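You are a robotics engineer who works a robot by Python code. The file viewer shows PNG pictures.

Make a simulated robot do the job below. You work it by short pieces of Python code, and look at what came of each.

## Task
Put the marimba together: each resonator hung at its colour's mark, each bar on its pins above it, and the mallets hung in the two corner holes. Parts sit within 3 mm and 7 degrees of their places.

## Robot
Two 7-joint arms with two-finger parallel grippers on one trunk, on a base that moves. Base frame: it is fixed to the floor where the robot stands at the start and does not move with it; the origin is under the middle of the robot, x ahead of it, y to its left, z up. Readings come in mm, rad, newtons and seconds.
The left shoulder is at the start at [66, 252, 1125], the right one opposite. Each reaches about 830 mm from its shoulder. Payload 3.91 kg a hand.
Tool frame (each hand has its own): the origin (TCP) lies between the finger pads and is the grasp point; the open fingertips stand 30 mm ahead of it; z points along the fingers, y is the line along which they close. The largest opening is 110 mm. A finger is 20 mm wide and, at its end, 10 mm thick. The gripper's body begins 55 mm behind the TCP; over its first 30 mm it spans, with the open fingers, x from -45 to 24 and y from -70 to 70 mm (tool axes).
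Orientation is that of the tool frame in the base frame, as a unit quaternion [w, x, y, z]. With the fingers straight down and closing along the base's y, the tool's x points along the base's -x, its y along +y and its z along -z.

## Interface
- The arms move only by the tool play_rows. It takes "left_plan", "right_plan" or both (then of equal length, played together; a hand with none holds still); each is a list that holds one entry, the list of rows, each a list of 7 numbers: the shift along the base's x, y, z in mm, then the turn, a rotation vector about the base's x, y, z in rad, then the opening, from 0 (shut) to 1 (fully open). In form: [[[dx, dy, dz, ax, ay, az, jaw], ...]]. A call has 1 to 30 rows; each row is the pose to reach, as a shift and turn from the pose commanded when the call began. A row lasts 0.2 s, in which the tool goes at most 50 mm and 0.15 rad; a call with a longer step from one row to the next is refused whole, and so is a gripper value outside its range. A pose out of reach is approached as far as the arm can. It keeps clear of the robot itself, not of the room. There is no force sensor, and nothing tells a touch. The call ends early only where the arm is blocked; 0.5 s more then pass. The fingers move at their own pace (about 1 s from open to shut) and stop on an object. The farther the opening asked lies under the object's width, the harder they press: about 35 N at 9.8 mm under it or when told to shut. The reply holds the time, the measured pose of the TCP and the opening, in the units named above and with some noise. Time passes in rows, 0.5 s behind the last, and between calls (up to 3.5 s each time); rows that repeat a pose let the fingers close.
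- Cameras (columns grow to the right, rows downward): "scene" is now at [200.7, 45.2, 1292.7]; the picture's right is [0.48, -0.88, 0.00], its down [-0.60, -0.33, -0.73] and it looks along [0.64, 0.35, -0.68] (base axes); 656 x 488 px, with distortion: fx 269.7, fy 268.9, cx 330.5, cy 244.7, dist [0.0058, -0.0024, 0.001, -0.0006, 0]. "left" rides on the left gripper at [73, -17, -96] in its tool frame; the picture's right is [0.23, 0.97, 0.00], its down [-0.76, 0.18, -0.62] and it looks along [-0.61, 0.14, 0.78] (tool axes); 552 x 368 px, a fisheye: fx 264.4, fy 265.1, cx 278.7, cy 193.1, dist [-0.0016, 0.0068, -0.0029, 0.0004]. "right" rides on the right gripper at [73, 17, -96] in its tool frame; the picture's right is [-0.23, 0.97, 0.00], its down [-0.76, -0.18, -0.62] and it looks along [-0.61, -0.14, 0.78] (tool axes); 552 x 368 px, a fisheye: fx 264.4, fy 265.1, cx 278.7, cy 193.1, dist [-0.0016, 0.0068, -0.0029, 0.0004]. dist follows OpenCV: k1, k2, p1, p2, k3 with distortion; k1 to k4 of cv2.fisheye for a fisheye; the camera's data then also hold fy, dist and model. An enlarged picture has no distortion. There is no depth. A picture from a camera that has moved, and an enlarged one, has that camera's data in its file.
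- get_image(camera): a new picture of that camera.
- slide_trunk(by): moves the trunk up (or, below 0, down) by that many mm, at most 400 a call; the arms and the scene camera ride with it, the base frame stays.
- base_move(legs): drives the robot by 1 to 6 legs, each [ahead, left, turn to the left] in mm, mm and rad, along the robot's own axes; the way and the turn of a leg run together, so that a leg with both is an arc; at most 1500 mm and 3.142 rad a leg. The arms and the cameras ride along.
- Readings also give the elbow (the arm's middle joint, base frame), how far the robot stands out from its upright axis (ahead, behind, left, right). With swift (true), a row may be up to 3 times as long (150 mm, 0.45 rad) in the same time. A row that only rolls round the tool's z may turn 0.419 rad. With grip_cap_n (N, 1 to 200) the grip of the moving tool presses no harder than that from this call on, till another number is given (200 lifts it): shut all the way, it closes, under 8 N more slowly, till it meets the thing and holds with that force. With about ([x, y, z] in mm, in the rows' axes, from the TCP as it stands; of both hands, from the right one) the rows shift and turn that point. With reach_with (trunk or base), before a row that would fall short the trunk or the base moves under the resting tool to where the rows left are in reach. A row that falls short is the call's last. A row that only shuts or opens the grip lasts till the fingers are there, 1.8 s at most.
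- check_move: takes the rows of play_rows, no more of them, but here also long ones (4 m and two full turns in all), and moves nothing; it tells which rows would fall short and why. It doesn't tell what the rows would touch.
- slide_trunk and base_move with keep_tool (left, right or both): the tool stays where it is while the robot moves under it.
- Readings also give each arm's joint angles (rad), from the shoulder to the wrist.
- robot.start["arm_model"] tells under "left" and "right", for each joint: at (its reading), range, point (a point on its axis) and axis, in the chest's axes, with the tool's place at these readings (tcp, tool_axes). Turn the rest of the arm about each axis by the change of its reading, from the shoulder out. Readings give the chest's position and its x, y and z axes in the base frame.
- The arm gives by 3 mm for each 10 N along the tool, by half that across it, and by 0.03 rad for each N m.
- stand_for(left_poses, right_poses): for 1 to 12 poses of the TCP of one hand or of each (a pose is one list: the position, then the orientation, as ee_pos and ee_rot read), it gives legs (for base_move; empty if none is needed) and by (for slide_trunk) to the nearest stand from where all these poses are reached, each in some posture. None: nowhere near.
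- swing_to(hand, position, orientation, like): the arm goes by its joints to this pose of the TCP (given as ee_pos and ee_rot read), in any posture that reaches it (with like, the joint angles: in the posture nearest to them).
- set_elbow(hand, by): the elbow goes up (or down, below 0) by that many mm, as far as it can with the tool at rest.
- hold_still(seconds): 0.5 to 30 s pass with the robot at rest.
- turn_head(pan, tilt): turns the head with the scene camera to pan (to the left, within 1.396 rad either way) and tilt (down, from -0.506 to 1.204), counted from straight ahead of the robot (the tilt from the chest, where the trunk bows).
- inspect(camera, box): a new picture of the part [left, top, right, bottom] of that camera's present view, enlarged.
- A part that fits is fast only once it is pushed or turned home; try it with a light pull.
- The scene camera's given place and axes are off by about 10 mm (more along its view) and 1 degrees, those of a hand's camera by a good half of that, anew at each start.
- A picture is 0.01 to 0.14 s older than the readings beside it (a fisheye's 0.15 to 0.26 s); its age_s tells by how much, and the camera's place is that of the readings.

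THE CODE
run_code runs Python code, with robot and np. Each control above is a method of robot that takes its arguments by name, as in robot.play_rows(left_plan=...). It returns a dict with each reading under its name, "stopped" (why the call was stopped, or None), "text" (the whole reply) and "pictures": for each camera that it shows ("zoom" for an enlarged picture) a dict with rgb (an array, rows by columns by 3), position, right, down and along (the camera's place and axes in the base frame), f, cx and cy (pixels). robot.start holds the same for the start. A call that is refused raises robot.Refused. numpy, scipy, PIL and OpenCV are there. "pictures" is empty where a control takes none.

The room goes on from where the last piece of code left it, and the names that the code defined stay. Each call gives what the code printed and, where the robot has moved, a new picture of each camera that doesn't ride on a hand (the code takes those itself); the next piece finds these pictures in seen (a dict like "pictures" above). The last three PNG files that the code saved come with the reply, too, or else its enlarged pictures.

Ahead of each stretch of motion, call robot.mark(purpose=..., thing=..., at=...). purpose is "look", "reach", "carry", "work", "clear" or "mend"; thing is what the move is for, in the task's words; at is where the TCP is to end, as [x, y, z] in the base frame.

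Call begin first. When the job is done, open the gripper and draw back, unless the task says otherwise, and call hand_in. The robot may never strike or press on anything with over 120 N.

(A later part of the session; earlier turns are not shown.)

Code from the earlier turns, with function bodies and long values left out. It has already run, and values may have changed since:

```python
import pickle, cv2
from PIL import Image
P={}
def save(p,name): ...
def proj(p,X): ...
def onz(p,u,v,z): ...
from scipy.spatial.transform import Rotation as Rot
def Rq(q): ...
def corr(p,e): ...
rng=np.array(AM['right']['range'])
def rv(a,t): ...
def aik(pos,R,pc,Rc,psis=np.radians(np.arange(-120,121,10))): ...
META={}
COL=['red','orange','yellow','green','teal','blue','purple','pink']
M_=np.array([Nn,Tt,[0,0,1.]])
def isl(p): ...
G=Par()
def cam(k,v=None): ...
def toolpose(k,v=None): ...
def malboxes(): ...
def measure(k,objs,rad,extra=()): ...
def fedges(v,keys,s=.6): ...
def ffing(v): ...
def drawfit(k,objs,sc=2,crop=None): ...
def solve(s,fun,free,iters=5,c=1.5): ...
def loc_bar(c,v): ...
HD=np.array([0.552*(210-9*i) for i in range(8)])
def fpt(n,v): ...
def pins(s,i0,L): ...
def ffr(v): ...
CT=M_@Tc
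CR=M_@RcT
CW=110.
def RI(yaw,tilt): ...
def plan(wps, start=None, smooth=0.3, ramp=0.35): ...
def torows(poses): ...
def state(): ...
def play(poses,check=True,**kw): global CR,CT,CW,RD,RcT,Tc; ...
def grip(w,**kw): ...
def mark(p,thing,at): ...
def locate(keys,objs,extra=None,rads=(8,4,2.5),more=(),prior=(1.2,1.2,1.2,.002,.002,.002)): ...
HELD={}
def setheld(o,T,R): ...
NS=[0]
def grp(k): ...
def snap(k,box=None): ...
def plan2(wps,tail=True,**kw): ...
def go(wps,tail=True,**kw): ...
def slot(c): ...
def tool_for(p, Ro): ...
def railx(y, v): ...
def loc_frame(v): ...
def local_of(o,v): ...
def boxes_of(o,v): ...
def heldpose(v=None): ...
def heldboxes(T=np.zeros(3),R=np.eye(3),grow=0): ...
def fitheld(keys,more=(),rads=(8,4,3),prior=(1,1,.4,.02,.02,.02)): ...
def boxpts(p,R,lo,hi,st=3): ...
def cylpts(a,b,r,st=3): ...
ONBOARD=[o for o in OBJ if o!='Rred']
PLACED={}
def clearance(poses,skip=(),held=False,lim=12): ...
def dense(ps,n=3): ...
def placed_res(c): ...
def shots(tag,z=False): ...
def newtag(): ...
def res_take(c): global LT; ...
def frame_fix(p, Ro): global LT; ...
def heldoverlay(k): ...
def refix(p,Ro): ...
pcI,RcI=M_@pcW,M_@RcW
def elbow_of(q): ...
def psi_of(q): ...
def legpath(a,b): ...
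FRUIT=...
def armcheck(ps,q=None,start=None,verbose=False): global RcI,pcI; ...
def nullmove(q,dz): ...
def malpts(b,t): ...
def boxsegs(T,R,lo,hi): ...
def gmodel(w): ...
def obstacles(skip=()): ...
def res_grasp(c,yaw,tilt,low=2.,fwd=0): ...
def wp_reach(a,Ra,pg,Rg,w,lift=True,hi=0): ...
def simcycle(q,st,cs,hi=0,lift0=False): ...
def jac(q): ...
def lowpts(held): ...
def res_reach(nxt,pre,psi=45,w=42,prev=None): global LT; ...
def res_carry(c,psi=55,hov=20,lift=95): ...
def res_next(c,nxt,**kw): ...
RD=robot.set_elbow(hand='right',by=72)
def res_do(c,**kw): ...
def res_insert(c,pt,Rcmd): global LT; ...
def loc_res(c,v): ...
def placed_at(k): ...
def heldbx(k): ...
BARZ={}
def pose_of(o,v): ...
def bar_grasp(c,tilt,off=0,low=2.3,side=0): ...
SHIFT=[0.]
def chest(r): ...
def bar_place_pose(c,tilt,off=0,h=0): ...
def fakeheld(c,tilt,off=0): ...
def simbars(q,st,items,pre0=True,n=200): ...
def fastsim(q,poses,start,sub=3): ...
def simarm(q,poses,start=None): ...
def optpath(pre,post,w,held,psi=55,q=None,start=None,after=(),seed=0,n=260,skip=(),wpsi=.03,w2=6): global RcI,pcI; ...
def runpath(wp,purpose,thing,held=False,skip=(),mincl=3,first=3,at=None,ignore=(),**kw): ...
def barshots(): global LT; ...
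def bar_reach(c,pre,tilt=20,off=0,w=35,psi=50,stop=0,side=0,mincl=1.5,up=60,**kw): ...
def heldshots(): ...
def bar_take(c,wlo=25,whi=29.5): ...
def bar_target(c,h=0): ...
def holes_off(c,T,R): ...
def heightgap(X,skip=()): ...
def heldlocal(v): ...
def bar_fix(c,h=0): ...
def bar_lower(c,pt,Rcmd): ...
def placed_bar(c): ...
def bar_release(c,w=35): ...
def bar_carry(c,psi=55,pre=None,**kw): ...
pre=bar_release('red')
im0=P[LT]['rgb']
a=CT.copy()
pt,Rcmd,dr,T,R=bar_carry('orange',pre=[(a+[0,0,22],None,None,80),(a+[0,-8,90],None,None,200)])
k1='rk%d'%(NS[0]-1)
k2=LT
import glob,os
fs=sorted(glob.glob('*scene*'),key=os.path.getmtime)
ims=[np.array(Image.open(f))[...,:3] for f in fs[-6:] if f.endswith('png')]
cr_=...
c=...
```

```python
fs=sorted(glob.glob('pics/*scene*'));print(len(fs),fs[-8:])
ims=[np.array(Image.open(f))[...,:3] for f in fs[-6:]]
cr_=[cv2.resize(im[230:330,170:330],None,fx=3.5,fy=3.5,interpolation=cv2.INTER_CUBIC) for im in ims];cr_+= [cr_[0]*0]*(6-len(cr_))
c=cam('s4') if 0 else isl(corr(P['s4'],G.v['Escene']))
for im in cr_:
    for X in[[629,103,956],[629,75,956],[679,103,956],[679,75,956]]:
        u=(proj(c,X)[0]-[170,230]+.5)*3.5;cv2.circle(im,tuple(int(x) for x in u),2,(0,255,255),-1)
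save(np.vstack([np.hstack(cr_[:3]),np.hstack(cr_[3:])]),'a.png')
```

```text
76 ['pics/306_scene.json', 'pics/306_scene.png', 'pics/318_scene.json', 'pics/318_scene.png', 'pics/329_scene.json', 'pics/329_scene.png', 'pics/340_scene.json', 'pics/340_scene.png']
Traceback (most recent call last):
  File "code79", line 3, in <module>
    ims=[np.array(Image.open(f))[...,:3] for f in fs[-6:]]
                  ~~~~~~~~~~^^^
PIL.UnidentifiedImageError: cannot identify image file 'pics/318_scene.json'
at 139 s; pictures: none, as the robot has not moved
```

```python
fs=sorted(glob.glob('pics/*scene.png'));print(fs[-6:])
ims=[np.array(Image.open(f))[...,:3] for f in fs[-6:]]
cr_=[cv2.resize(im[230:330,170:330],None,fx=3.5,fy=3.5,interpolation=cv2.INTER_CUBIC) for im in ims]
c=isl(corr(P['s4'],G.v['Escene']))
for im in cr_:
    for X in[[629,103,956],[629,75,956],[679,103,956],[679,75,956]]:
        u=(proj(c,X)[0]-[170,230]+.5)*3.5;cv2.circle(im,tuple(int(x) for x in u),2,(0,255,255),-1)
save(np.vstack([np.hstack(cr_[:3]),np.hstack(cr_[3:])]),'a.png')
```

```text
['pics/297_scene.png', 'pics/300_scene.png', 'pics/306_scene.png', 'pics/318_scene.png', 'pics/329_scene.png', 'pics/340_scene.png']
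at 139 s; pictures: a.png
```

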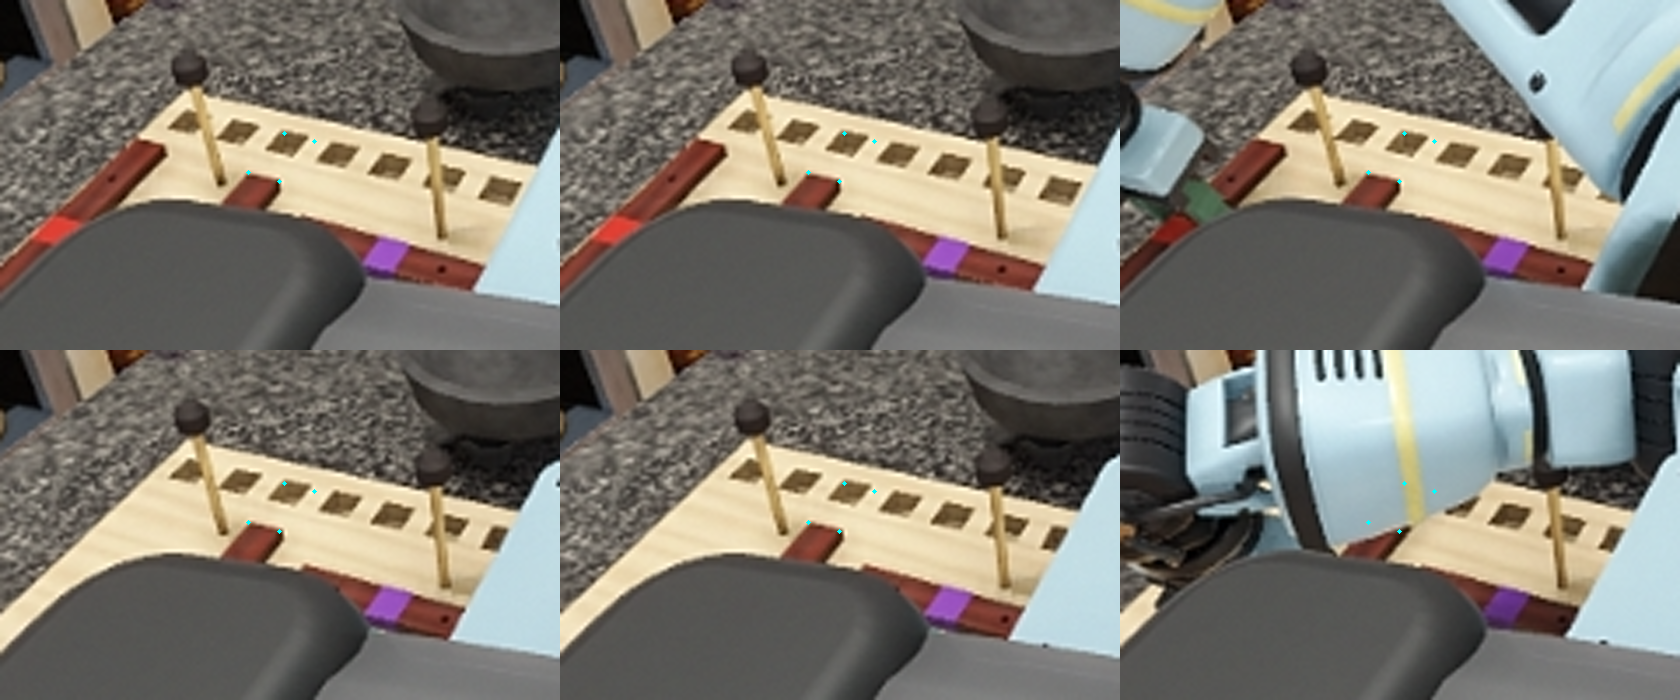

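```python
ims=[np.array(Image.open(f))[...,:3] for f in ['pics/329_scene.png','pics/340_scene.png']]
early=sorted(glob.glob('pics/*scene.png'));print(early)
cr_=[cv2.resize(im[180:360,370:620],None,fx=3,fy=3,interpolation=cv2.INTER_CUBIC) for im in ims];save(np.hstack(cr_),'a.png')
P['zq2']=robot.inspect(camera='scene',box=[480,220,620,360])['pictures']['zoom'];save(P['zq2'],'b.png')
# the low-elbow way, by running the last reach backwards from the real end posture
pg,Rg=CT.copy(),CR.copy();A=np.array([1002.8,-271,1161.4]);B=pg+[0,0,60]
back=plan([(B,None,None,100),(A+(B-A)*2/3+[18,9,56],None,None,235),(A+(B-A)/3+[-20,6,31],None,None,235),(A,None,None,235)])
Q,PP,err=fastsim(RD['right_joint angles'],back,(CT,CR),6)
for p,q,pp in zip(back,Q,PP): print(p[0].round(),q.round(2).tolist(),pp[3].round(),round(np.linalg.norm(np.vstack([np.linspace(pp[1],pp[3],8),np.linspace(pp[3],pp[5],8)])[:,None]-FRUIT,axis=2).min()))
```

```text
['pics/000_scene.png', 'pics/001_scene.png', 'pics/009_scene.png', 'pics/010_scene.png', 'pics/034_scene.png', 'pics/057_scene.png', 'pics/059_scene.png', 'pics/062_scene.png', 'pics/073_scene.png', 'pics/075_scene.png', 'pics/076_scene.png', 'pics/090_scene.png', 'pics/092_scene.png', 'pics/093_scene.png', 'pics/097_scene.png', 'pics/098_scene.png', 'pics/110_scene.png', 'pics/122_scene.png', 'pics/127_scene.png', 'pics/133_scene.png', 'pics/144_scene.png', 'pics/151_scene.png', 'pics/161_scene.png', 'pics/172_scene.png', 'pics/192_scene.png', 'pics/208_scene.png', 'pics/217_scene.png', 'pics/237_scene.png', 'pics/252_scene.png', 'pics/261_scene.png', 'pics/281_scene.png', 'pics/291_scene.png', 'pics/297_scene.png', 'pics/300_scene.png', 'pics/306_scene.png', 'pics/318_scene.png', 'pics/329_scene.png', 'pics/340_scene.png']
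[519.  86. 984.] [1.01, 1.07, -0.95, 1.83, -2.17, 1.84, 2.16] [ 621. -175. 1152.] 78
[ 519.   86. 1003.] [1.04, 1.07, -0.93, 1.84, -2.15, 1.88, 2.16] [ 622. -173. 1158.] 82
[ 519.   86. 1022.] [1.07, 1.08, -0.92, 1.85, -2.12, 1.92, 2.15] [ 623. -171. 1164.] 87
[ 530.   79. 1042.] [1.09, 1.12, -0.89, 1.88, -2.09, 1.94, 2.13] [ 630. -179. 1174.] 89
[ 563.   59. 1062.] [1.08, 1.23, -0.86, 1.92, -2.03, 1.92, 2.08] [ 649. -208. 1194.] 90
[ 599.   37. 1081.] [1.06, 1.37, -0.82, 1.94, -1.97, 1.87, 2.01] [ 664. -241. 1219.] 104
[ 635.   15. 1101.] [1.05, 1.5, -0.81, 1.94, -1.9, 1.82, 1.93] [ 673. -275. 1244.] 119
[ 671.   -7. 1120.] [1.05, 1.62, -0.8, 1.92, -1.84, 1.76, 1.83] [ 677. -308. 1270.] 133
[ 706.  -32. 1135.] [1.05, 1.74, -0.83, 1.89, -1.79, 1.68, 1.73] [ 676. -340. 1294.] 147
[ 739.  -64. 1140.] [1.06, 1.87, -0.9, 1.88, -1.73, 1.58, 1.63] [ 669. -374. 1318.] 158
[ 772.  -97. 1145.] [1.09, 1.98, -0.98, 1.84, -1.69, 1.49, 1.52] [ 660. -403. 1334.] 167
[ 805. -129. 1149.] [1.11, 2.06, -1.05, 1.78, -1.66, 1.42, 1.39] [ 652. -426. 1344.] 170
[ 840. -159. 1152.] [1.14, 2.1, -1.11, 1.69, -1.63, 1.37, 1.25] [ 646. -440. 1347.] 171
[ 879. -185. 1154.] [1.16, 2.11, -1.15, 1.56, -1.61, 1.34, 1.11] [ 645. -445. 1345.] 171
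[ 917. -212. 1157.] [1.18, 2.1, -1.19, 1.41, -1.58, 1.32, 0.96] [ 647. -444. 1341.] 169
[ 955. -238. 1159.] [1.19, 2.07, -1.2, 1.22, -1.55, 1.31, 0.79] [ 651. -436. 1333.] 166
[ 990. -262. 1161.] [1.19, 2.01, -1.19, 1.0, -1.54, 1.31, 0.62] [ 659. -419. 1323.] 161
[1003. -271. 1161.] [1.19, 1.97, -1.18, 0.9, -1.54, 1.32, 0.55] [ 662. -410. 1319.] 158
at 139 s; pictures: a.png, b.png
```

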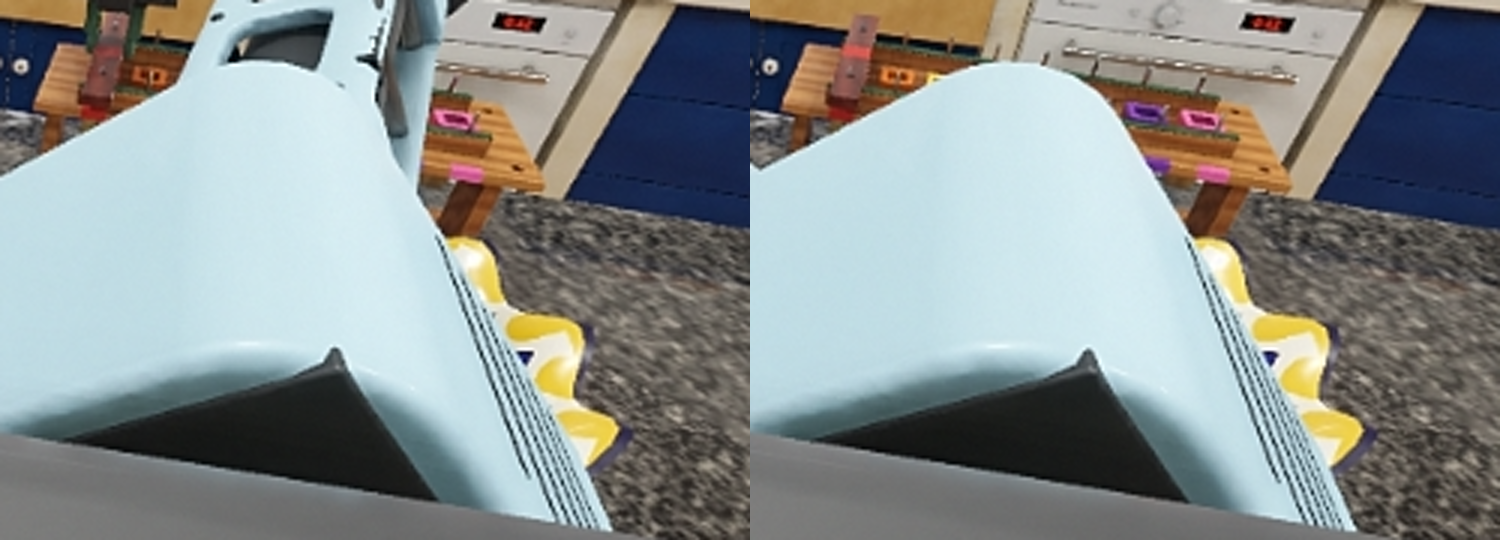

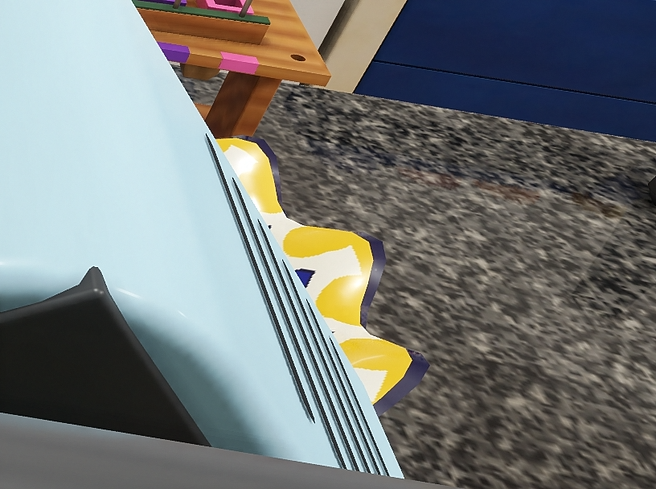

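```python
G.v['Borange'][:3]=[578.6,87.35,.0243]
def heldshots():
    ks=barshots();snap(LT+'z',[205,20,345,160]);snap(LT+'y',[225,120,365,260]);return ks
LT=k2;setheld('Borange',*toolpose(k2));HELD['p'][1]=-.3
dr=fitheld([LT,LT+'w',LT+'z',LT+'y'],rads=(7,3,2),prior=(1.5,1,.7,.005,.005,.02));print(HELD['p']);save(np.hstack([dr(LT+'w',1),dr(LT+'y',1)]),'a.png')
def robust(ps,q=None,start=None):
    q=np.array(RD['right_joint angles'] if q is None else q);out=[]
    for dz in(-8,8):
        Q=fastsim(nullmove(q,dz),ps,start or (CT,CR),4)[0];out.append((round(psi_of(Q[-1])),round(Q[-1,1],2),round(np.abs(np.diff(Q,axis=0)).max(),2)))
    print('  if the elbow began 8 mm off:',out);return out
a=CT.copy();ph,Rh=tool_for(*bar_target('orange',27));print(ph)
Rl=rv(np.array([1.,0,0]),np.radians(9))@CR
for via in[[(a+[0,0,20],None,None,80),(a+[6,-6,70],Rl,None,150),(np.array([575,40,1120.]),Rl,None,220),(np.array([700,-60,1150.]),Rh,None,220),(np.array([830,-200,1168.]),Rh,None,235)]]:
    wp=via+[(ph+[-5,3,30],Rh,None,235),(ph+[0,0,14],Rh,None,90),(ph,Rh,None,55)];ps=plan2(wp);print(len(ps),clearance(dense(ps)[3:],held=True,lim=25));Q,*_=armcheck(ps);robust(ps)
    print([round(np.linalg.norm(elbow_of(q)-FRUIT,axis=1).min()) for q in Q],Q[:,5].round(2).tolist())
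```

```text
held 351 med 0.39 shift [-0.   0.2 -0.7] deg [-0.36, -0.01, -0.01] sd [0.03, 0.02, 0.09] [0.24, 0.13, 0.04]
[48.5 -0.5 42. ]
[ 935.2 -318.6 1143.8]
21 {'pins/held': (6.0, 59), 'pins/tip': (9.0, 59), 'pins/tip2': (13.3, 59), 'ML/held': (16.3, 3), 'Bred/held': (23.4, 59)}
  arm: to fruit 78 to parts 110 psi 103 -> 77 q end [1.33, 2.27, -1.38, 1.39, -1.55, 1.25, 0.77] margin 0.15 j 6 max step 0.15
  if the elbow began 8 mm off: [(74, np.float64(2.27), np.float64(0.15)), (79, np.float64(2.26), np.float64(0.14))]
[84, 85, 84, 86, 97, 115, 129, 146, 169, 189, 208, 217, 221, 222, 220, 216, 210, 204, 200, 200, 199] [1.84, 1.86, 1.85, 1.84, 1.85, 1.85, 1.8, 1.74, 1.69, 1.62, 1.53, 1.46, 1.41, 1.37, 1.34, 1.32, 1.31, 1.28, 1.26, 1.25, 1.25]
at 139 s; pictures: a.png
```

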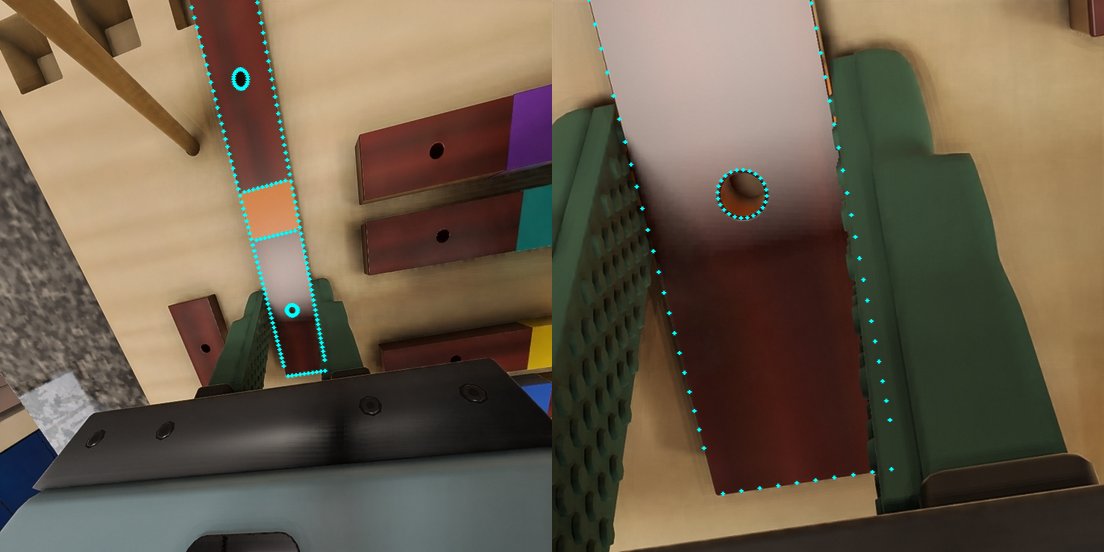

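```python
mark('carry','orange bar',tool_for(*bar_target('orange'))[0]);play(ps)
def bar_fix(c,h=0):
    ks=heldshots();dr=fitheld([LT,LT+'w',LT+'z',LT+'y'],rads=(7,3,2),prior=(.7,.4,.5,.005,.02,.01))
    T,R=locate(ks,['F']+list(PLACED),extra=heldboxes(CT,CR,1.5));print('  holes vs pin tips',*holes_off(c,T,R))
    pt,Rt_=tool_for(*bar_target(c,h));return pt+(CT-T)*[1,1,0],Rt_@R.T@CR,dr,T,R
pt,Rcmd,dr,T,R=bar_fix('orange',.1)
save(np.hstack([drawfit(LT,['F','Bred'],sc=1),dr(LT+'w',1),dr(LT+'y',1)]),'a.png')
```

```text
t 143.8 stop None tcp [ 937.1 -318.6 1144.2] err [ 1.8 -0.   0.4] rot [-0.07, 0.18, 0.22] w 27.4 elbow [ 620. -499. 1334.] q [1.33, 2.26, -1.38, 1.38, -1.55, 1.25, 0.76] chest [186.1, -314.2, 1259.1] {"right joints allow a turn about the tool's z of": [2.269, -3.665]}
  held 341 med 0.57 shift [-0.1 -0.2  0.8] deg [0.2, 0.58, 0.13] sd [0.03, 0.02, 0.09] [0.25, 0.15, 0.04]
  seen 466 med 0.3 tool [ 936.  -319.6 1144.1] vs cmd [ 0.8 -1.   0.3] [-0.05, 0.09, 0.27] g [ 0.8 -0.6 -0.7] [0.08, -0.01, -0.07]
  holes vs pin tips [ 0.5 -0.5  6.4] [ 0.5 -1.3  7.7]
at 144 s; pictures: scene, a.png
```

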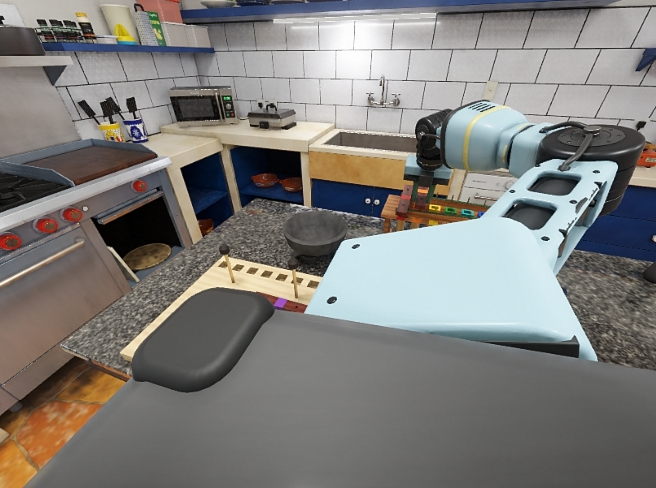

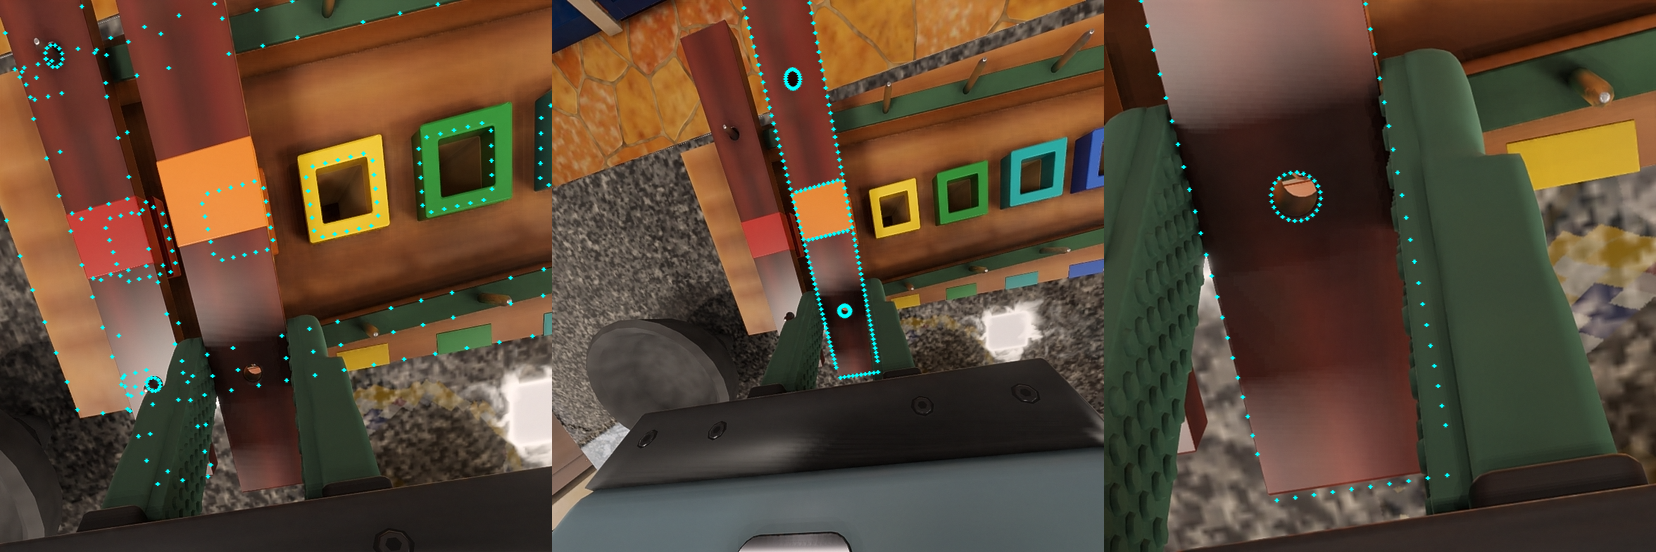

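```python
LH=LT;LT=k2;setheld('Borange',*toolpose(k2));HELD['p'][1]=-.3
fitheld([LT,LT+'w',LT+'z',LT+'y'],rads=(7,3,2),prior=(1.5,1,.1,.003,.002,.02));LT=LH
dr=fitheld([LT,LT+'w',LT+'z',LT+'y'],rads=(3,2),prior=(.5,.3,.05,.002,.01,.005));print(HELD['p'])
T,R=toolpose(LT);print(holes_off('orange',T,R))
def bar_fix(c,h=0):
    ks=heldshots();dr=fitheld([LT,LT+'w',LT+'z',LT+'y'],rads=(5,3,2),prior=(.5,.3,.05,.002,.01,.005))
    T,R=locate(ks,['F']+list(PLACED),extra=heldboxes(CT,CR,1.5));print('  holes vs pin tips',*holes_off(c,T,R))
    pt,Rt_=tool_for(*bar_target(c,h));return pt+(CT-T)*[1,1,0],Rt_@R.T@CR,dr,T,R
pt,Rt_=tool_for(*bar_target('orange',.3));pt=pt+(CT-T)*[1,1,0];Rcmd=Rt_@R.T@CR;print(pt-CT)
d,dr=bar_lower('orange',pt,Rcmd)
save(np.hstack([drawfit(LT,['F'],sc=1),dr(LT+'w',1),dr(LT+'y',1)]),'a.png')
```

```text
held 347 med 0.45 shift [-0.1  0.1 -0.3] deg [-0.17, 0.01, -0.01] sd [0.03, 0.02, 0.07] [0.16, 0.09, 0.03]
  held 334 med 0.47 shift [-0.1 -0.   0. ] deg [0.03, 0.19, 0.02] sd [0.03, 0.02, 0.04] [0.11, 0.15, 0.04]
[48.6 -0.4 41.6]
[array([ 0.6, -0.5,  6.4]), array([ 0.6, -1.1,  7. ])]
[ -0.7   1.2 -27.3]
t 145.5 stop None tcp [ 935.  -317.7 1116.8] err [ 0.6 -0.4  0.3] rot [0.25, 0.01, -0.03] w 27.4 elbow [ 623. -501. 1327.] q [1.35, 2.26, -1.46, 1.41, -1.56, 1.18, 0.8] chest [185.9, -314.4, 1259.1] {"right joints allow a turn about the tool's z of": [2.094, -3.665]}
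  held 325 med 0.52 shift [ 0.  -0.1  0.1] deg [0.08, 0.32, 0.05] sd [0.03, 0.02, 0.04] [0.11, 0.15, 0.04]
  seen 393 med 0.38 tool [ 934.3 -318.2 1117. ] vs cmd [-0.2 -0.8  0.5] [0.26, -0.01, 0.07] g [ 0.7  0.2 -0.5] [0.01, 0.02, -0.11]
  holes vs pin tips [ -1.   -0.  -20.2] [ -0.9   0.3 -19.8]
  bar rel place [-0.9  0.   1. ]
at 146 s; pictures: scene, a.png
```

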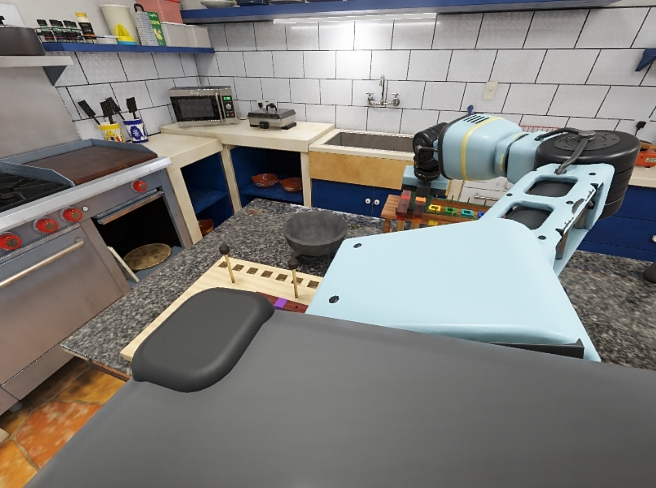

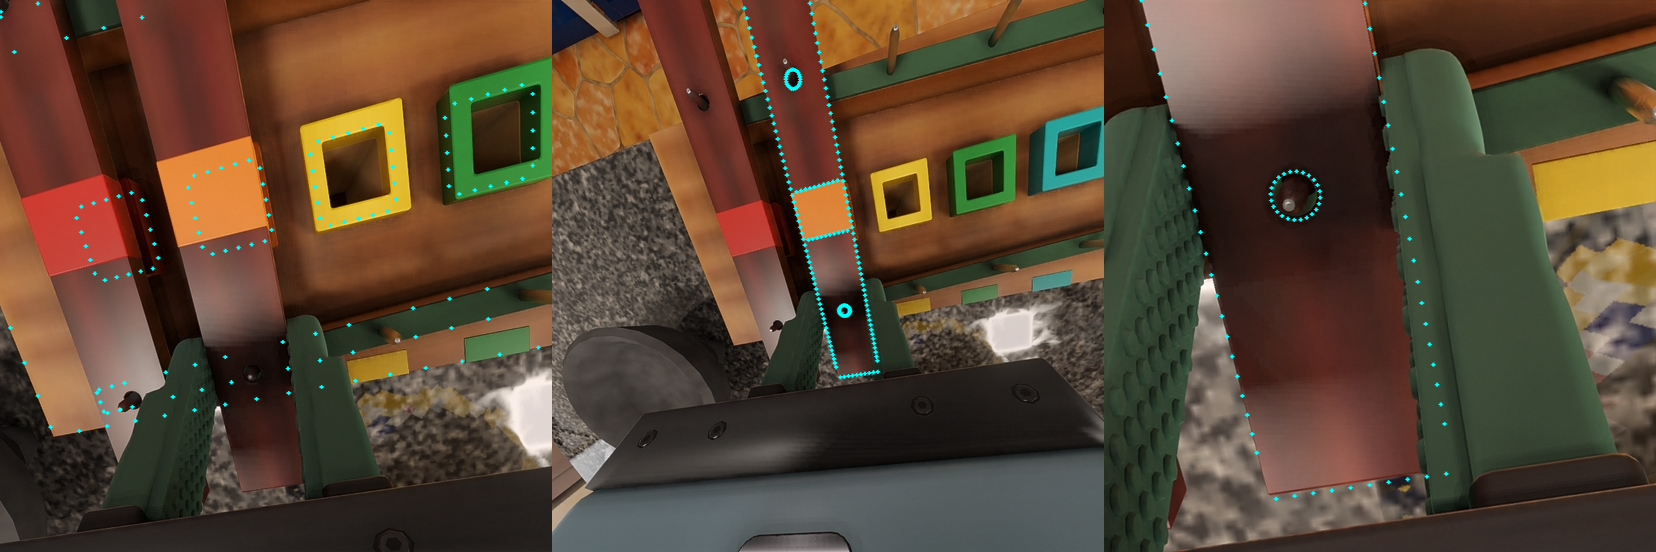

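```python
HSAVE=dict(HELD)
OPT=dict(pink=(20,0),green=(20,24),yellow=(20,0),blue=(20,0),teal=(20,0),purple=(20,-50))
gone=['Borange']
for c,(tl,off) in OPT.items():
    pg,Rg=bar_grasp(c,tl,off);print(c,clearance([(pg,Rg,33)],skip=gone+['B'+c],lim=15));gone.append('B'+c)
for off in[-40,-45,-50,-55,-60]:
    for tl in[15,20,25]:
        pg,Rg=bar_grasp('purple',tl,off);print('purple',tl,off,clearance([(pg,Rg,34)],skip=gone,lim=15))
for sh in[-80,-110,-140]:
    SHIFT[0]=sh;print(sh)
    L_=[(c,*bar_grasp(c,*OPT[c])) for c in list(OPT)[1:]]+[('tealend',*bar_grasp('teal',20,-78)),('malL',np.array([615,110,1080.]),RI(50,34)),('malR',np.array([615,-75,1080.]),RI(30,25)),('plY',*bar_place_pose('yellow',20,0,50)),('plG',*bar_place_pose('green',20,24,50)),('plP',*bar_place_pose('pink',20,0,50))]
    for c,pg,Rg in L_:
        d,o=aik(M_.T@pg,M_.T@Rg,*chest(RD),np.radians(np.arange(0,100,5)));o=[x for x in o if x[1][1]>np.pi/2 and x[1][5]>0 and x[3]>.06]
        print('  ',c,round(d),(o[0][0],o[-1][0],round(max(x[3] for x in o),2)) if o else None,end=';')
    print()
SHIFT[0]=0
```

```text
pink {}
green {'Bblue/tip2': (8.9, 0), 'Bblue/tip': (12.8, 0)}
yellow {'Bblue/tip2': (-2.4, 0), 'Bblue/tip': (-0.7, 0)}
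blue {}
teal {'Bpurple/tip2': (-4.0, 0), 'Bpurple/tip': (-2.2, 0), 'MR/body': (7.6, 0), 'MR/rail': (8.1, 0)}
purple {'MR/cam': (9.4, 0)}
purple 15 -40 {'MR/rail': (4.4, 0), 'MR/body': (6.3, 0), 'MR/cam': (6.4, 0), 'MR/tip2': (7.8, 0), 'MR/fin': (9.2, 0), 'MR/tip': (9.3, 0)}
purple 20 -40 {'MR/tip2': (8.1, 0), 'MR/cam': (8.4, 0), 'MR/tip': (9.2, 0), 'MR/fin': (11.1, 0), 'MR/rail': (11.8, 0)}
purple 25 -40 {'MR/tip2': (8.1, 0), 'MR/tip': (9.2, 0), 'MR/cam': (11.0, 0), 'MR/fin': (13.1, 0)}
purple 15 -45 {'MR/cam': (5.9, 0), 'MR/rail': (9.2, 0), 'MR/tip2': (10.8, 0), 'MR/body': (11.3, 0), 'MR/tip': (12.0, 0), 'MR/fin': (13.5, 0)}
purple 20 -45 {'MR/cam': (8.4, 0), 'MR/tip2': (11.1, 0), 'MR/tip': (11.9, 0)}
purple 25 -45 {'MR/tip2': (11.2, 0), 'MR/tip': (11.8, 0), 'MR/cam': (13.1, 0)}
purple 15 -50 {'MR/cam': (6.0, 0), 'MR/rail': (14.0, 0), 'MR/tip2': (14.8, 0)}
purple 20 -50 {'MR/cam': (9.4, 0)}
purple 25 -50 {}
purple 15 -55 {'MR/cam': (5.9, 0)}
purple 20 -55 {'MR/cam': (11.1, 0)}
purple 25 -55 {}
purple 15 -60 {'MR/cam': (6.9, 0)}
purple 20 -60 {'MR/cam': (12.8, 0)}
purple 25 -60 {}
-80
   green 400 (40, 60, np.float64(0.23));   yellow 321 (25, 75, np.float64(0.23));   blue 312 (30, 70, np.float64(0.2));   teal 367 (20, 80, np.float64(0.4));   purple 360 (20, 95, np.float64(0.37));   tealend 309 (10, 95, np.float64(0.18));   malL 483 (30, 75, np.float64(0.41));   malR 357 (25, 95, np.float64(0.36));   plY 586 (0, 95, np.float64(0.55));   plG 608 (0, 95, np.float64(0.56));   plP 612 (0, 95, np.float64(0.38));
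-110
   green 429 (40, 60, np.float64(0.19));   yellow 347 (25, 75, np.float64(0.32));   blue 339 (30, 70, np.float64(0.29));   teal 391 (15, 75, np.float64(0.49));   purple 381 (10, 85, np.float64(0.45));   tealend 330 (20, 90, np.float64(0.26));   malL 511 (30, 70, np.float64(0.35));   malR 382 (25, 85, np.float64(0.46));   plY 589 (0, 95, np.float64(0.58));   plG 608 (0, 95, np.float64(0.6));   plP 603 (0, 95, np.float64(0.36));
-140
   green 458 (45, 55, np.float64(0.15));   yellow 373 (25, 70, np.float64(0.42));   blue 367 (30, 70, np.float64(0.36));   teal 416 (20, 70, np.float64(0.56));   purple 404 (10, 80, np.float64(0.54));   tealend 353 (20, 85, np.float64(0.34));   malL 538 (30, 65, np.float64(0.26));   malR 408 (25, 85, np.float64(0.56));   plY 594 (0, 95, np.float64(0.63));   plG 611 (0, 95, np.float64(0.64));   plP 596 (0, 95, np.float64(0.35));
at 146 s; pictures: none, as the robot has not moved
```

```python
HELD.update(HSAVE)
def runpath(wp,purpose,thing,held=False,skip=(),mincl=3,first=3,at=None,ignore=(),dry=False,**kw):
    ps=plan2(wp);cl=clearance(dense(ps)[first:],held=held,lim=8,skip=skip);print(len(ps),'rows',cl)
    Q,dm,dl,mg=armcheck(ps);m2=mg[1];mg[1]=1;rb=robust(ps)
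    if dry: return ps
    assert all(v[0]>mincl for k,v in cl.items() if k.split('/')[0] not in ignore) and dm>100 and dl>85 and mg.min()>.03 and m2>.01
    assert np.abs(np.diff(Q,axis=0)).max()<.27 and all(x[1]>1.7 and x[2]<.33 for x in rb)
    mark(purpose,thing,ps[-1][0] if at is None else at);play(ps,**kw)
    dq=np.abs(np.array(RD['right_joint angles'])-Q[-1]).max();assert dq<.25,dq
def optpath(pre,post,w,held,psi=55,q=None,start=None,after=(),seed=0,n=260,skip=(),wpsi=.03,w2=5):
    global pcI,RcI
    pcW,RcW=chest(RD);pcI,RcI=M_@pcW,M_@RcW
    q=np.array(RD['right_joint angles'] if q is None else q);start=start or (CT,CR,CW)
    A=pre[-1][0] if pre else start[0];Ra=[start[1]]+[x[1] for x in pre if x[1] is not None];Ra=Ra[-1];B,Rb=post[0][0],post[0][1];rvab=Rot.from_matrix(Rb@Ra.T).as_rotvec();LP=lowpts(held)
    def build(x): return list(pre)+[(A+(B-A)*f+x[4*i:4*i+3],Rot.from_rotvec(rvab*np.clip(f+x[4*i+3]/150,0,1)).as_matrix()@Ra,w,235) for i,f in enumerate([1/3,2/3])]+list(post)
    def cost(x):
        wp=build(x);pts=[(A,Ra)]+[(a[0],a[1]) for a in wp[len(pre):len(pre)+3]]
        T=sum(max(np.linalg.norm(b[0]-a[0])/235,np.arccos(np.clip((np.trace(b[1]@a[1].T)-1)/2,-1,1))/.68) for a,b in zip(pts,pts[1:]))
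        ln=sum(np.linalg.norm(b[0]-a[0]) for a,b in zip(pts,pts[1:]))
        X=np.vstack([(a[0]*(1-f)+b[0]*f)+LP@(a[1]*(1-f)+b[1]*f).T for a,b in zip(pts,pts[1:]) for f in np.linspace(0,1,12)])
        gap=heightgap(X,skip);c=T+ln/300+.15*np.clip(-gap,0,None).sum()
        seq=[];prev=start;dts=[]
        for p_,R_,_,sp in wp+list(after):
            R_=prev[1] if R_ is None else R_;dt=max(np.linalg.norm(p_-prev[0])/sp,np.arccos(np.clip((np.trace(R_@prev[1].T)-1)/2,-1,1))/.68,.02);k=int(dt/.22+.99)
            dv=Rot.from_matrix(R_@prev[1].T).as_rotvec();RR=Rot.from_rotvec(np.outer(np.arange(1,k+1)/k,dv)).as_matrix()@prev[1]
            seq+=[(prev[0]+(p_-prev[0])*(j+1)/k,RR[j]) for j in range(k)];prev=(p_,R_);dts+=[dt/k]*k
        Q,PP,err=fastsim(q,seq,start,2)
        mg=np.minimum(Q-rng[:,0],rng[:,1]-Q).min(0);m2=mg[1];mg[1]=1;S=np.concatenate([PP[:,3]*(1-f)+PP[:,j]*f for j in(1,5) for f in(0,.2,.45)])
        dm=np.linalg.norm(S[:,None]-FRUIT[::3],axis=2).min();st=(np.abs(np.diff(Q,axis=0)).max(1)/dts[1:]).max()*.2
        a=PP[-1,5]-PP[-1,1];a/=np.linalg.norm(a);u=np.array([0,0,1.])-a*a[2];e=PP[-1,3]-PP[-1,1];ps_=np.degrees(np.arctan2(e@np.cross(a,u),e@u))
        return c+25*max(0,.14-mg.min())+w2*max(0,.14-m2)+.08*max(0,135-dm)+25*max(0,st-.23)+wpsi*max(0,abs(ps_-psi)-6)+200*max(0,err-.01)+6*max(0,1.85-Q[:,1].min())+8*max(0,.5-Q[:,3].min())
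    rs=np.random.RandomState(seed);best=np.array([0,0,25,0,0,0,25,0.]);cb=cost(best);sg=45
    for i in range(n):
        x=best+rs.randn(8)*sg*(rs.rand(8)<.5);c=cost(x)
        if c<cb: best,cb=x,c
        sg=max(6,sg*.992)
    print('  via',best.round(),'cost',round(cb,2));return build(best)
a=CT.copy();st=(a+[-4,2,45],CR,35);q1=fastsim(RD['right_joint angles'],plan([(st[0],None,None,100)]),(CT,CR))[0][-1]
pg,Rg=bar_grasp('pink',20,0)
for dz in[65,80]:
    q=nullmove(q1,dz);print(dz,psi_of(q))
    wp=optpath([],[(pg+[0,0,60],Rg,35,235),(pg+[0,0,20],Rg,35,150),(pg,Rg,35,50)],35,False,psi=48,q=q,start=st);ps=plan2(wp,start=st);print(len(ps),end='');armcheck(ps,q,st);robust(ps,q,st)
```

```text
65 53.89566061030214
  via [-47.  48.  19.  -2.  40. -39.  48.  30.] cost 5.58
21  arm: to fruit 185 to parts 240 psi 53 -> 45 q end [-1.01, 2.51, 0.57, 1.61, -1.48, 1.09, 2.38] margin 0.05 j 2 max step 0.21
  if the elbow began 8 mm off: [(45, np.float64(2.51), np.float64(0.26)), (45, np.float64(2.51), np.float64(0.18))]
80 47.927651980878686
  via [-19.  30.  18. -57.  49. -40.  48.  45.] cost 5.57
21  arm: to fruit 187 to parts 238 psi 47 -> 45 q end [-1.01, 2.51, 0.57, 1.61, -1.48, 1.09, 2.38] margin 0.05 j 2 max step 0.18
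  if the elbow began 8 mm off: [(45, np.float64(2.51), np.float64(0.19)), (45, np.float64(2.51), np.float64(0.18))]
at 146 s; pictures: none, as the robot has not moved
```

```python
pre=bar_release('orange');go(pre,tail=False)
RD=robot.set_elbow(hand='right',by=78);state()
bar_reach('pink',[],20,0,w=35,psi=48)
save(np.hstack([drawfit(LT,ONBOARD,sc=1),drawfit(LT+'w',ONBOARD,sc=1)]),'a.png')
```

```text
t 146.3 stop None tcp [ 935.  -317.7 1116.7] err [ 0.6 -0.4  0.2] rot [0.25, 0.01, -0.03] w 34.3 elbow [ 623. -501. 1327.] q [1.35, 2.26, -1.46, 1.41, -1.56, 1.18, 0.8] chest [186.0, -314.3, 1259.1] {"right joints allow a turn about the tool's z of": [2.094, -3.665]}
t 147.6 stop None tcp [ 930.8 -315.2 1161.6] err [0.3 0.2 0.1] rot [0.25, 0.01, -0.03] w 34.3 elbow [ 616. -502. 1340.] q [1.31, 2.28, -1.33, 1.4, -1.55, 1.28, 0.79] chest [186.4, -314.8, 1259.5] {"right joints allow a turn about the tool's z of": [2.269, -3.665]}
t 148.8 stop None tcp [ 929.7 -314.2 1163.1] err [-0.8  1.1  1.6] rot [0.01, 0.04, 0.04] w 34.3 elbow [ 604. -460. 1420.] q [0.86, 2.35, -1.39, 1.4, -1.13, 0.96, 0.7] chest [185.7, -314.1, 1259.4] {}
  via [-19.  30.  18. -57.  49. -40.  48.  45.] cost 5.57
21 rows {}
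  arm: to fruit 187 to parts 238 psi 48 -> 45 q end [-1.01, 2.51, 0.57, 1.62, -1.48, 1.09, 2.38] margin 0.05 j 2 max step 0.18
  if the elbow began 8 mm off: [(45, np.float64(2.51), np.float64(0.19)), (45, np.float64(2.51), np.float64(0.18))]
t 153.2 stop None tcp [456.4 146.5 978.5] err [-1.4 -0.4  0.7] rot [-0.35, 0.09, -0.04] w 34.3 elbow [ 525.  -64. 1340.] q [-1.04, 2.49, 0.62, 1.6, -1.5, 1.13, 2.37] chest [186.5, -313.8, 1260.4] {"right joints allow a turn about the tool's z of": [0.524, -5.236]}
  seen 144 med 0.5 tool [457.1 146.1 979.5] vs cmd [-0.6 -0.8  1.7] [-0.22, 0.15, -0.11] g [ 1.   0.9 -1.5] [-0.08, -0.15, 0.03]
  bar in tool [ 0.9 -0.8 25.3] tool vs grasp [-0.6 -0.8  1.7]
at 153 s; pictures: scene, a.png
```

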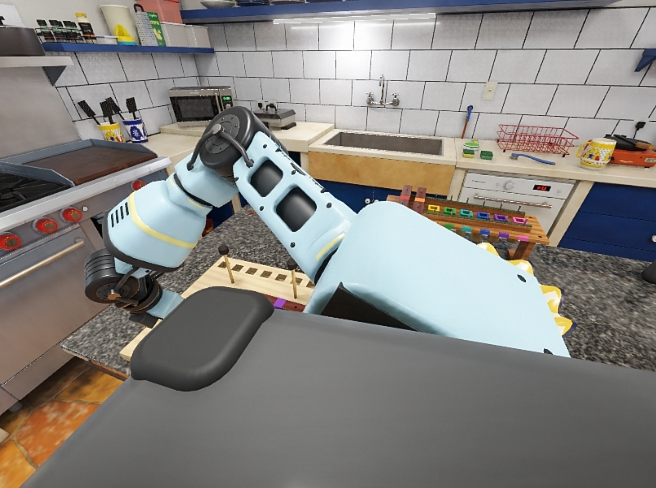

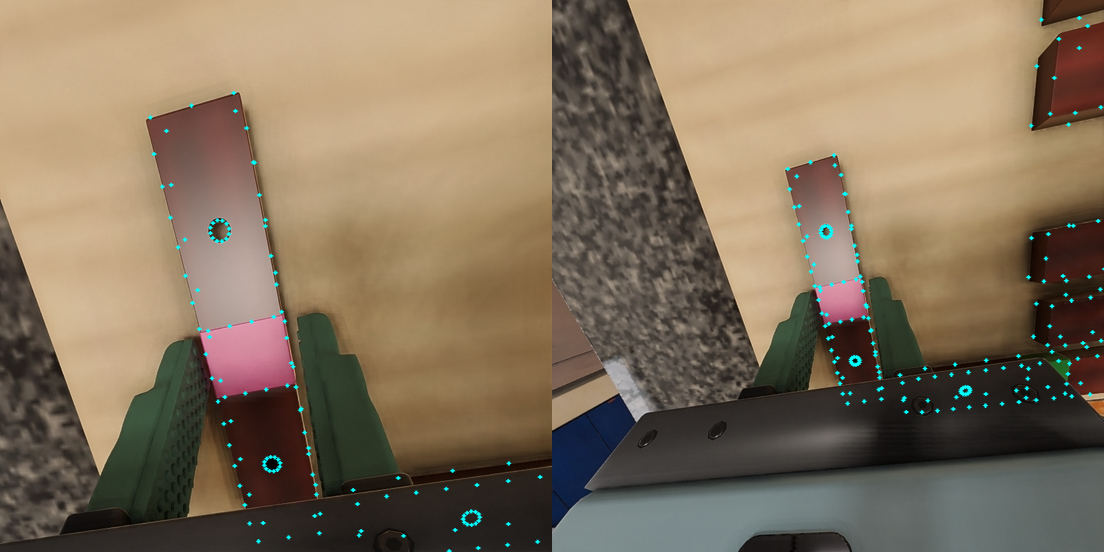

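```python
def bar_take(c,wlo=25,whi=29.5,fit=True):
    o='B'+c;grip(0);ks=heldshots();assert wlo<RD['right_width']<whi,RD['right_width']
    others=[x for x in ONBOARD if x!=o]
    T,R=locate(ks,ONBOARD,rads=(6,3,2.5)) if len(others)<3 or c=='pink' else locate(ks,others,extra=malboxes()+boxes_of(o,G.v))
    setheld(o,T,R);HELD['p'][1]=-.3;dr=fitheld([LT,LT+'w',LT+'z',LT+'y'],rads=(9,4,2.5),prior=(1.5,1,.15,.003,.002,.02))
    ONBOARD.remove(o);print('  held at',HELD['p'],'in world',T+R@HELD['p'],np.degrees(Rot.from_matrix(R@HELD['R']).as_rotvec()).round(2).tolist());return dr
dr=bar_take('pink');save(np.hstack([dr(LT,1),dr(LT+'y',1)]),'b.png')
a=CT.copy();mark('carry','pink bar',tool_for(*bar_target('pink'))[0])
go([(a+[0,0,22],None,None,80),(a+[15,-10,100],None,None,200)],tail=False)
T0_=M_@RD['right_ee_pos'];b0=RD['robot x, y, heading']
RD=robot.base_move(legs=[[-110.,0.,0.]]);print(b0,RD['robot x, y, heading'],RD['stopped'],RD.get('cut short'))
CT=M_@np.array(RD['right_ee_pos']);CR=M_@Rq(RD['right_ee_rot']);Tc,RcT=M_.T@CT,M_.T@CR;print(CT-T0_);state()
ks=barshots();T,R=locate(ks,ONBOARD,extra=malboxes()+heldboxes(CT,CR,2),rads=(10,5,2.5),prior=(3,3,3,.004,.004,.004))
save(drawfit(LT+'w',ONBOARD),'a.png')
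```

```text
t 153.8 stop None tcp [456.4 146.2 978.2] err [-1.4 -0.7  0.4] rot [-0.35, 0.09, -0.04] w 26.5 elbow [ 529.  -64. 1340.] q [-1.04, 2.49, 0.62, 1.6, -1.5, 1.13, 2.37] chest [186.6, -314.0, 1260.4] {"right joints allow a turn about the tool's z of": [0.524, -5.236]}
  seen 122 med 0.47 tool [457.1 146.5 978. ] vs cmd [-0.6 -0.3  0.2] [-0.21, 0.15, -0.12] g [ 0.7  0.5 -0.1] [-0.08, -0.15, 0.04]
  held 424 med 0.6 shift [ 0.   0.3 -0.3] deg [-0.23, 0.09, -0.21] sd [0.02, 0.02, 0.06] [0.16, 0.07, 0.03]
  held at [ 1.3 -0.6 24.1] in world [466.5 147.4 955.8] [-0.23, 0.09, 2.47]
t 155.3 stop None tcp [ 473.4  136.2 1077.7] err [ 0.6 -0.6 -0.1] rot [-0.45, 0.1, -0.17] w 26.5 elbow [ 553. -104. 1390.] q [-0.79, 2.4, 0.62, 1.7, -1.42, 1.3, 2.27] chest [185.8, -314.2, 1259.6] {"right joints allow a turn about the tool's z of": [0.698, -5.236]}
[181.0, -303.6, 1.866] [202.6, -361.8, 1.87] stopped in leg 1: the robot was blocked (the scanner: something stands in the base's way); the commanded pose is now the measured one None
[  0.6 -61.8   0.2]
t 159.2 stop stopped in leg 1: the robot was blocked (the scanner: something stands in the base's way); the commanded pose is now the measured one tcp [ 474.    74.4 1077.9] err [0. 0. 0.] rot [0.0, 0.0, 0.0] w 26.5 elbow [ 554. -171. 1391.] q [-0.79, 2.4, 0.63, 1.7, -1.42, 1.3, 2.27] chest [205.0, -374.4, 1259.8] {'stopped in leg 1': "the robot was blocked (the scanner: something stands in the base's way); the commanded pose is now the measured one"}
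  seen 508 med 0.19 tool [ 473.3   73.4 1077.6] vs cmd [-0.7 -1.1 -0.3] [-0.05, -0.06, -0.05] g [1.2 0.5 0.4] [0.07, 0.02, 0.06]
at 159 s; pictures: scene, b.png, a.png
```

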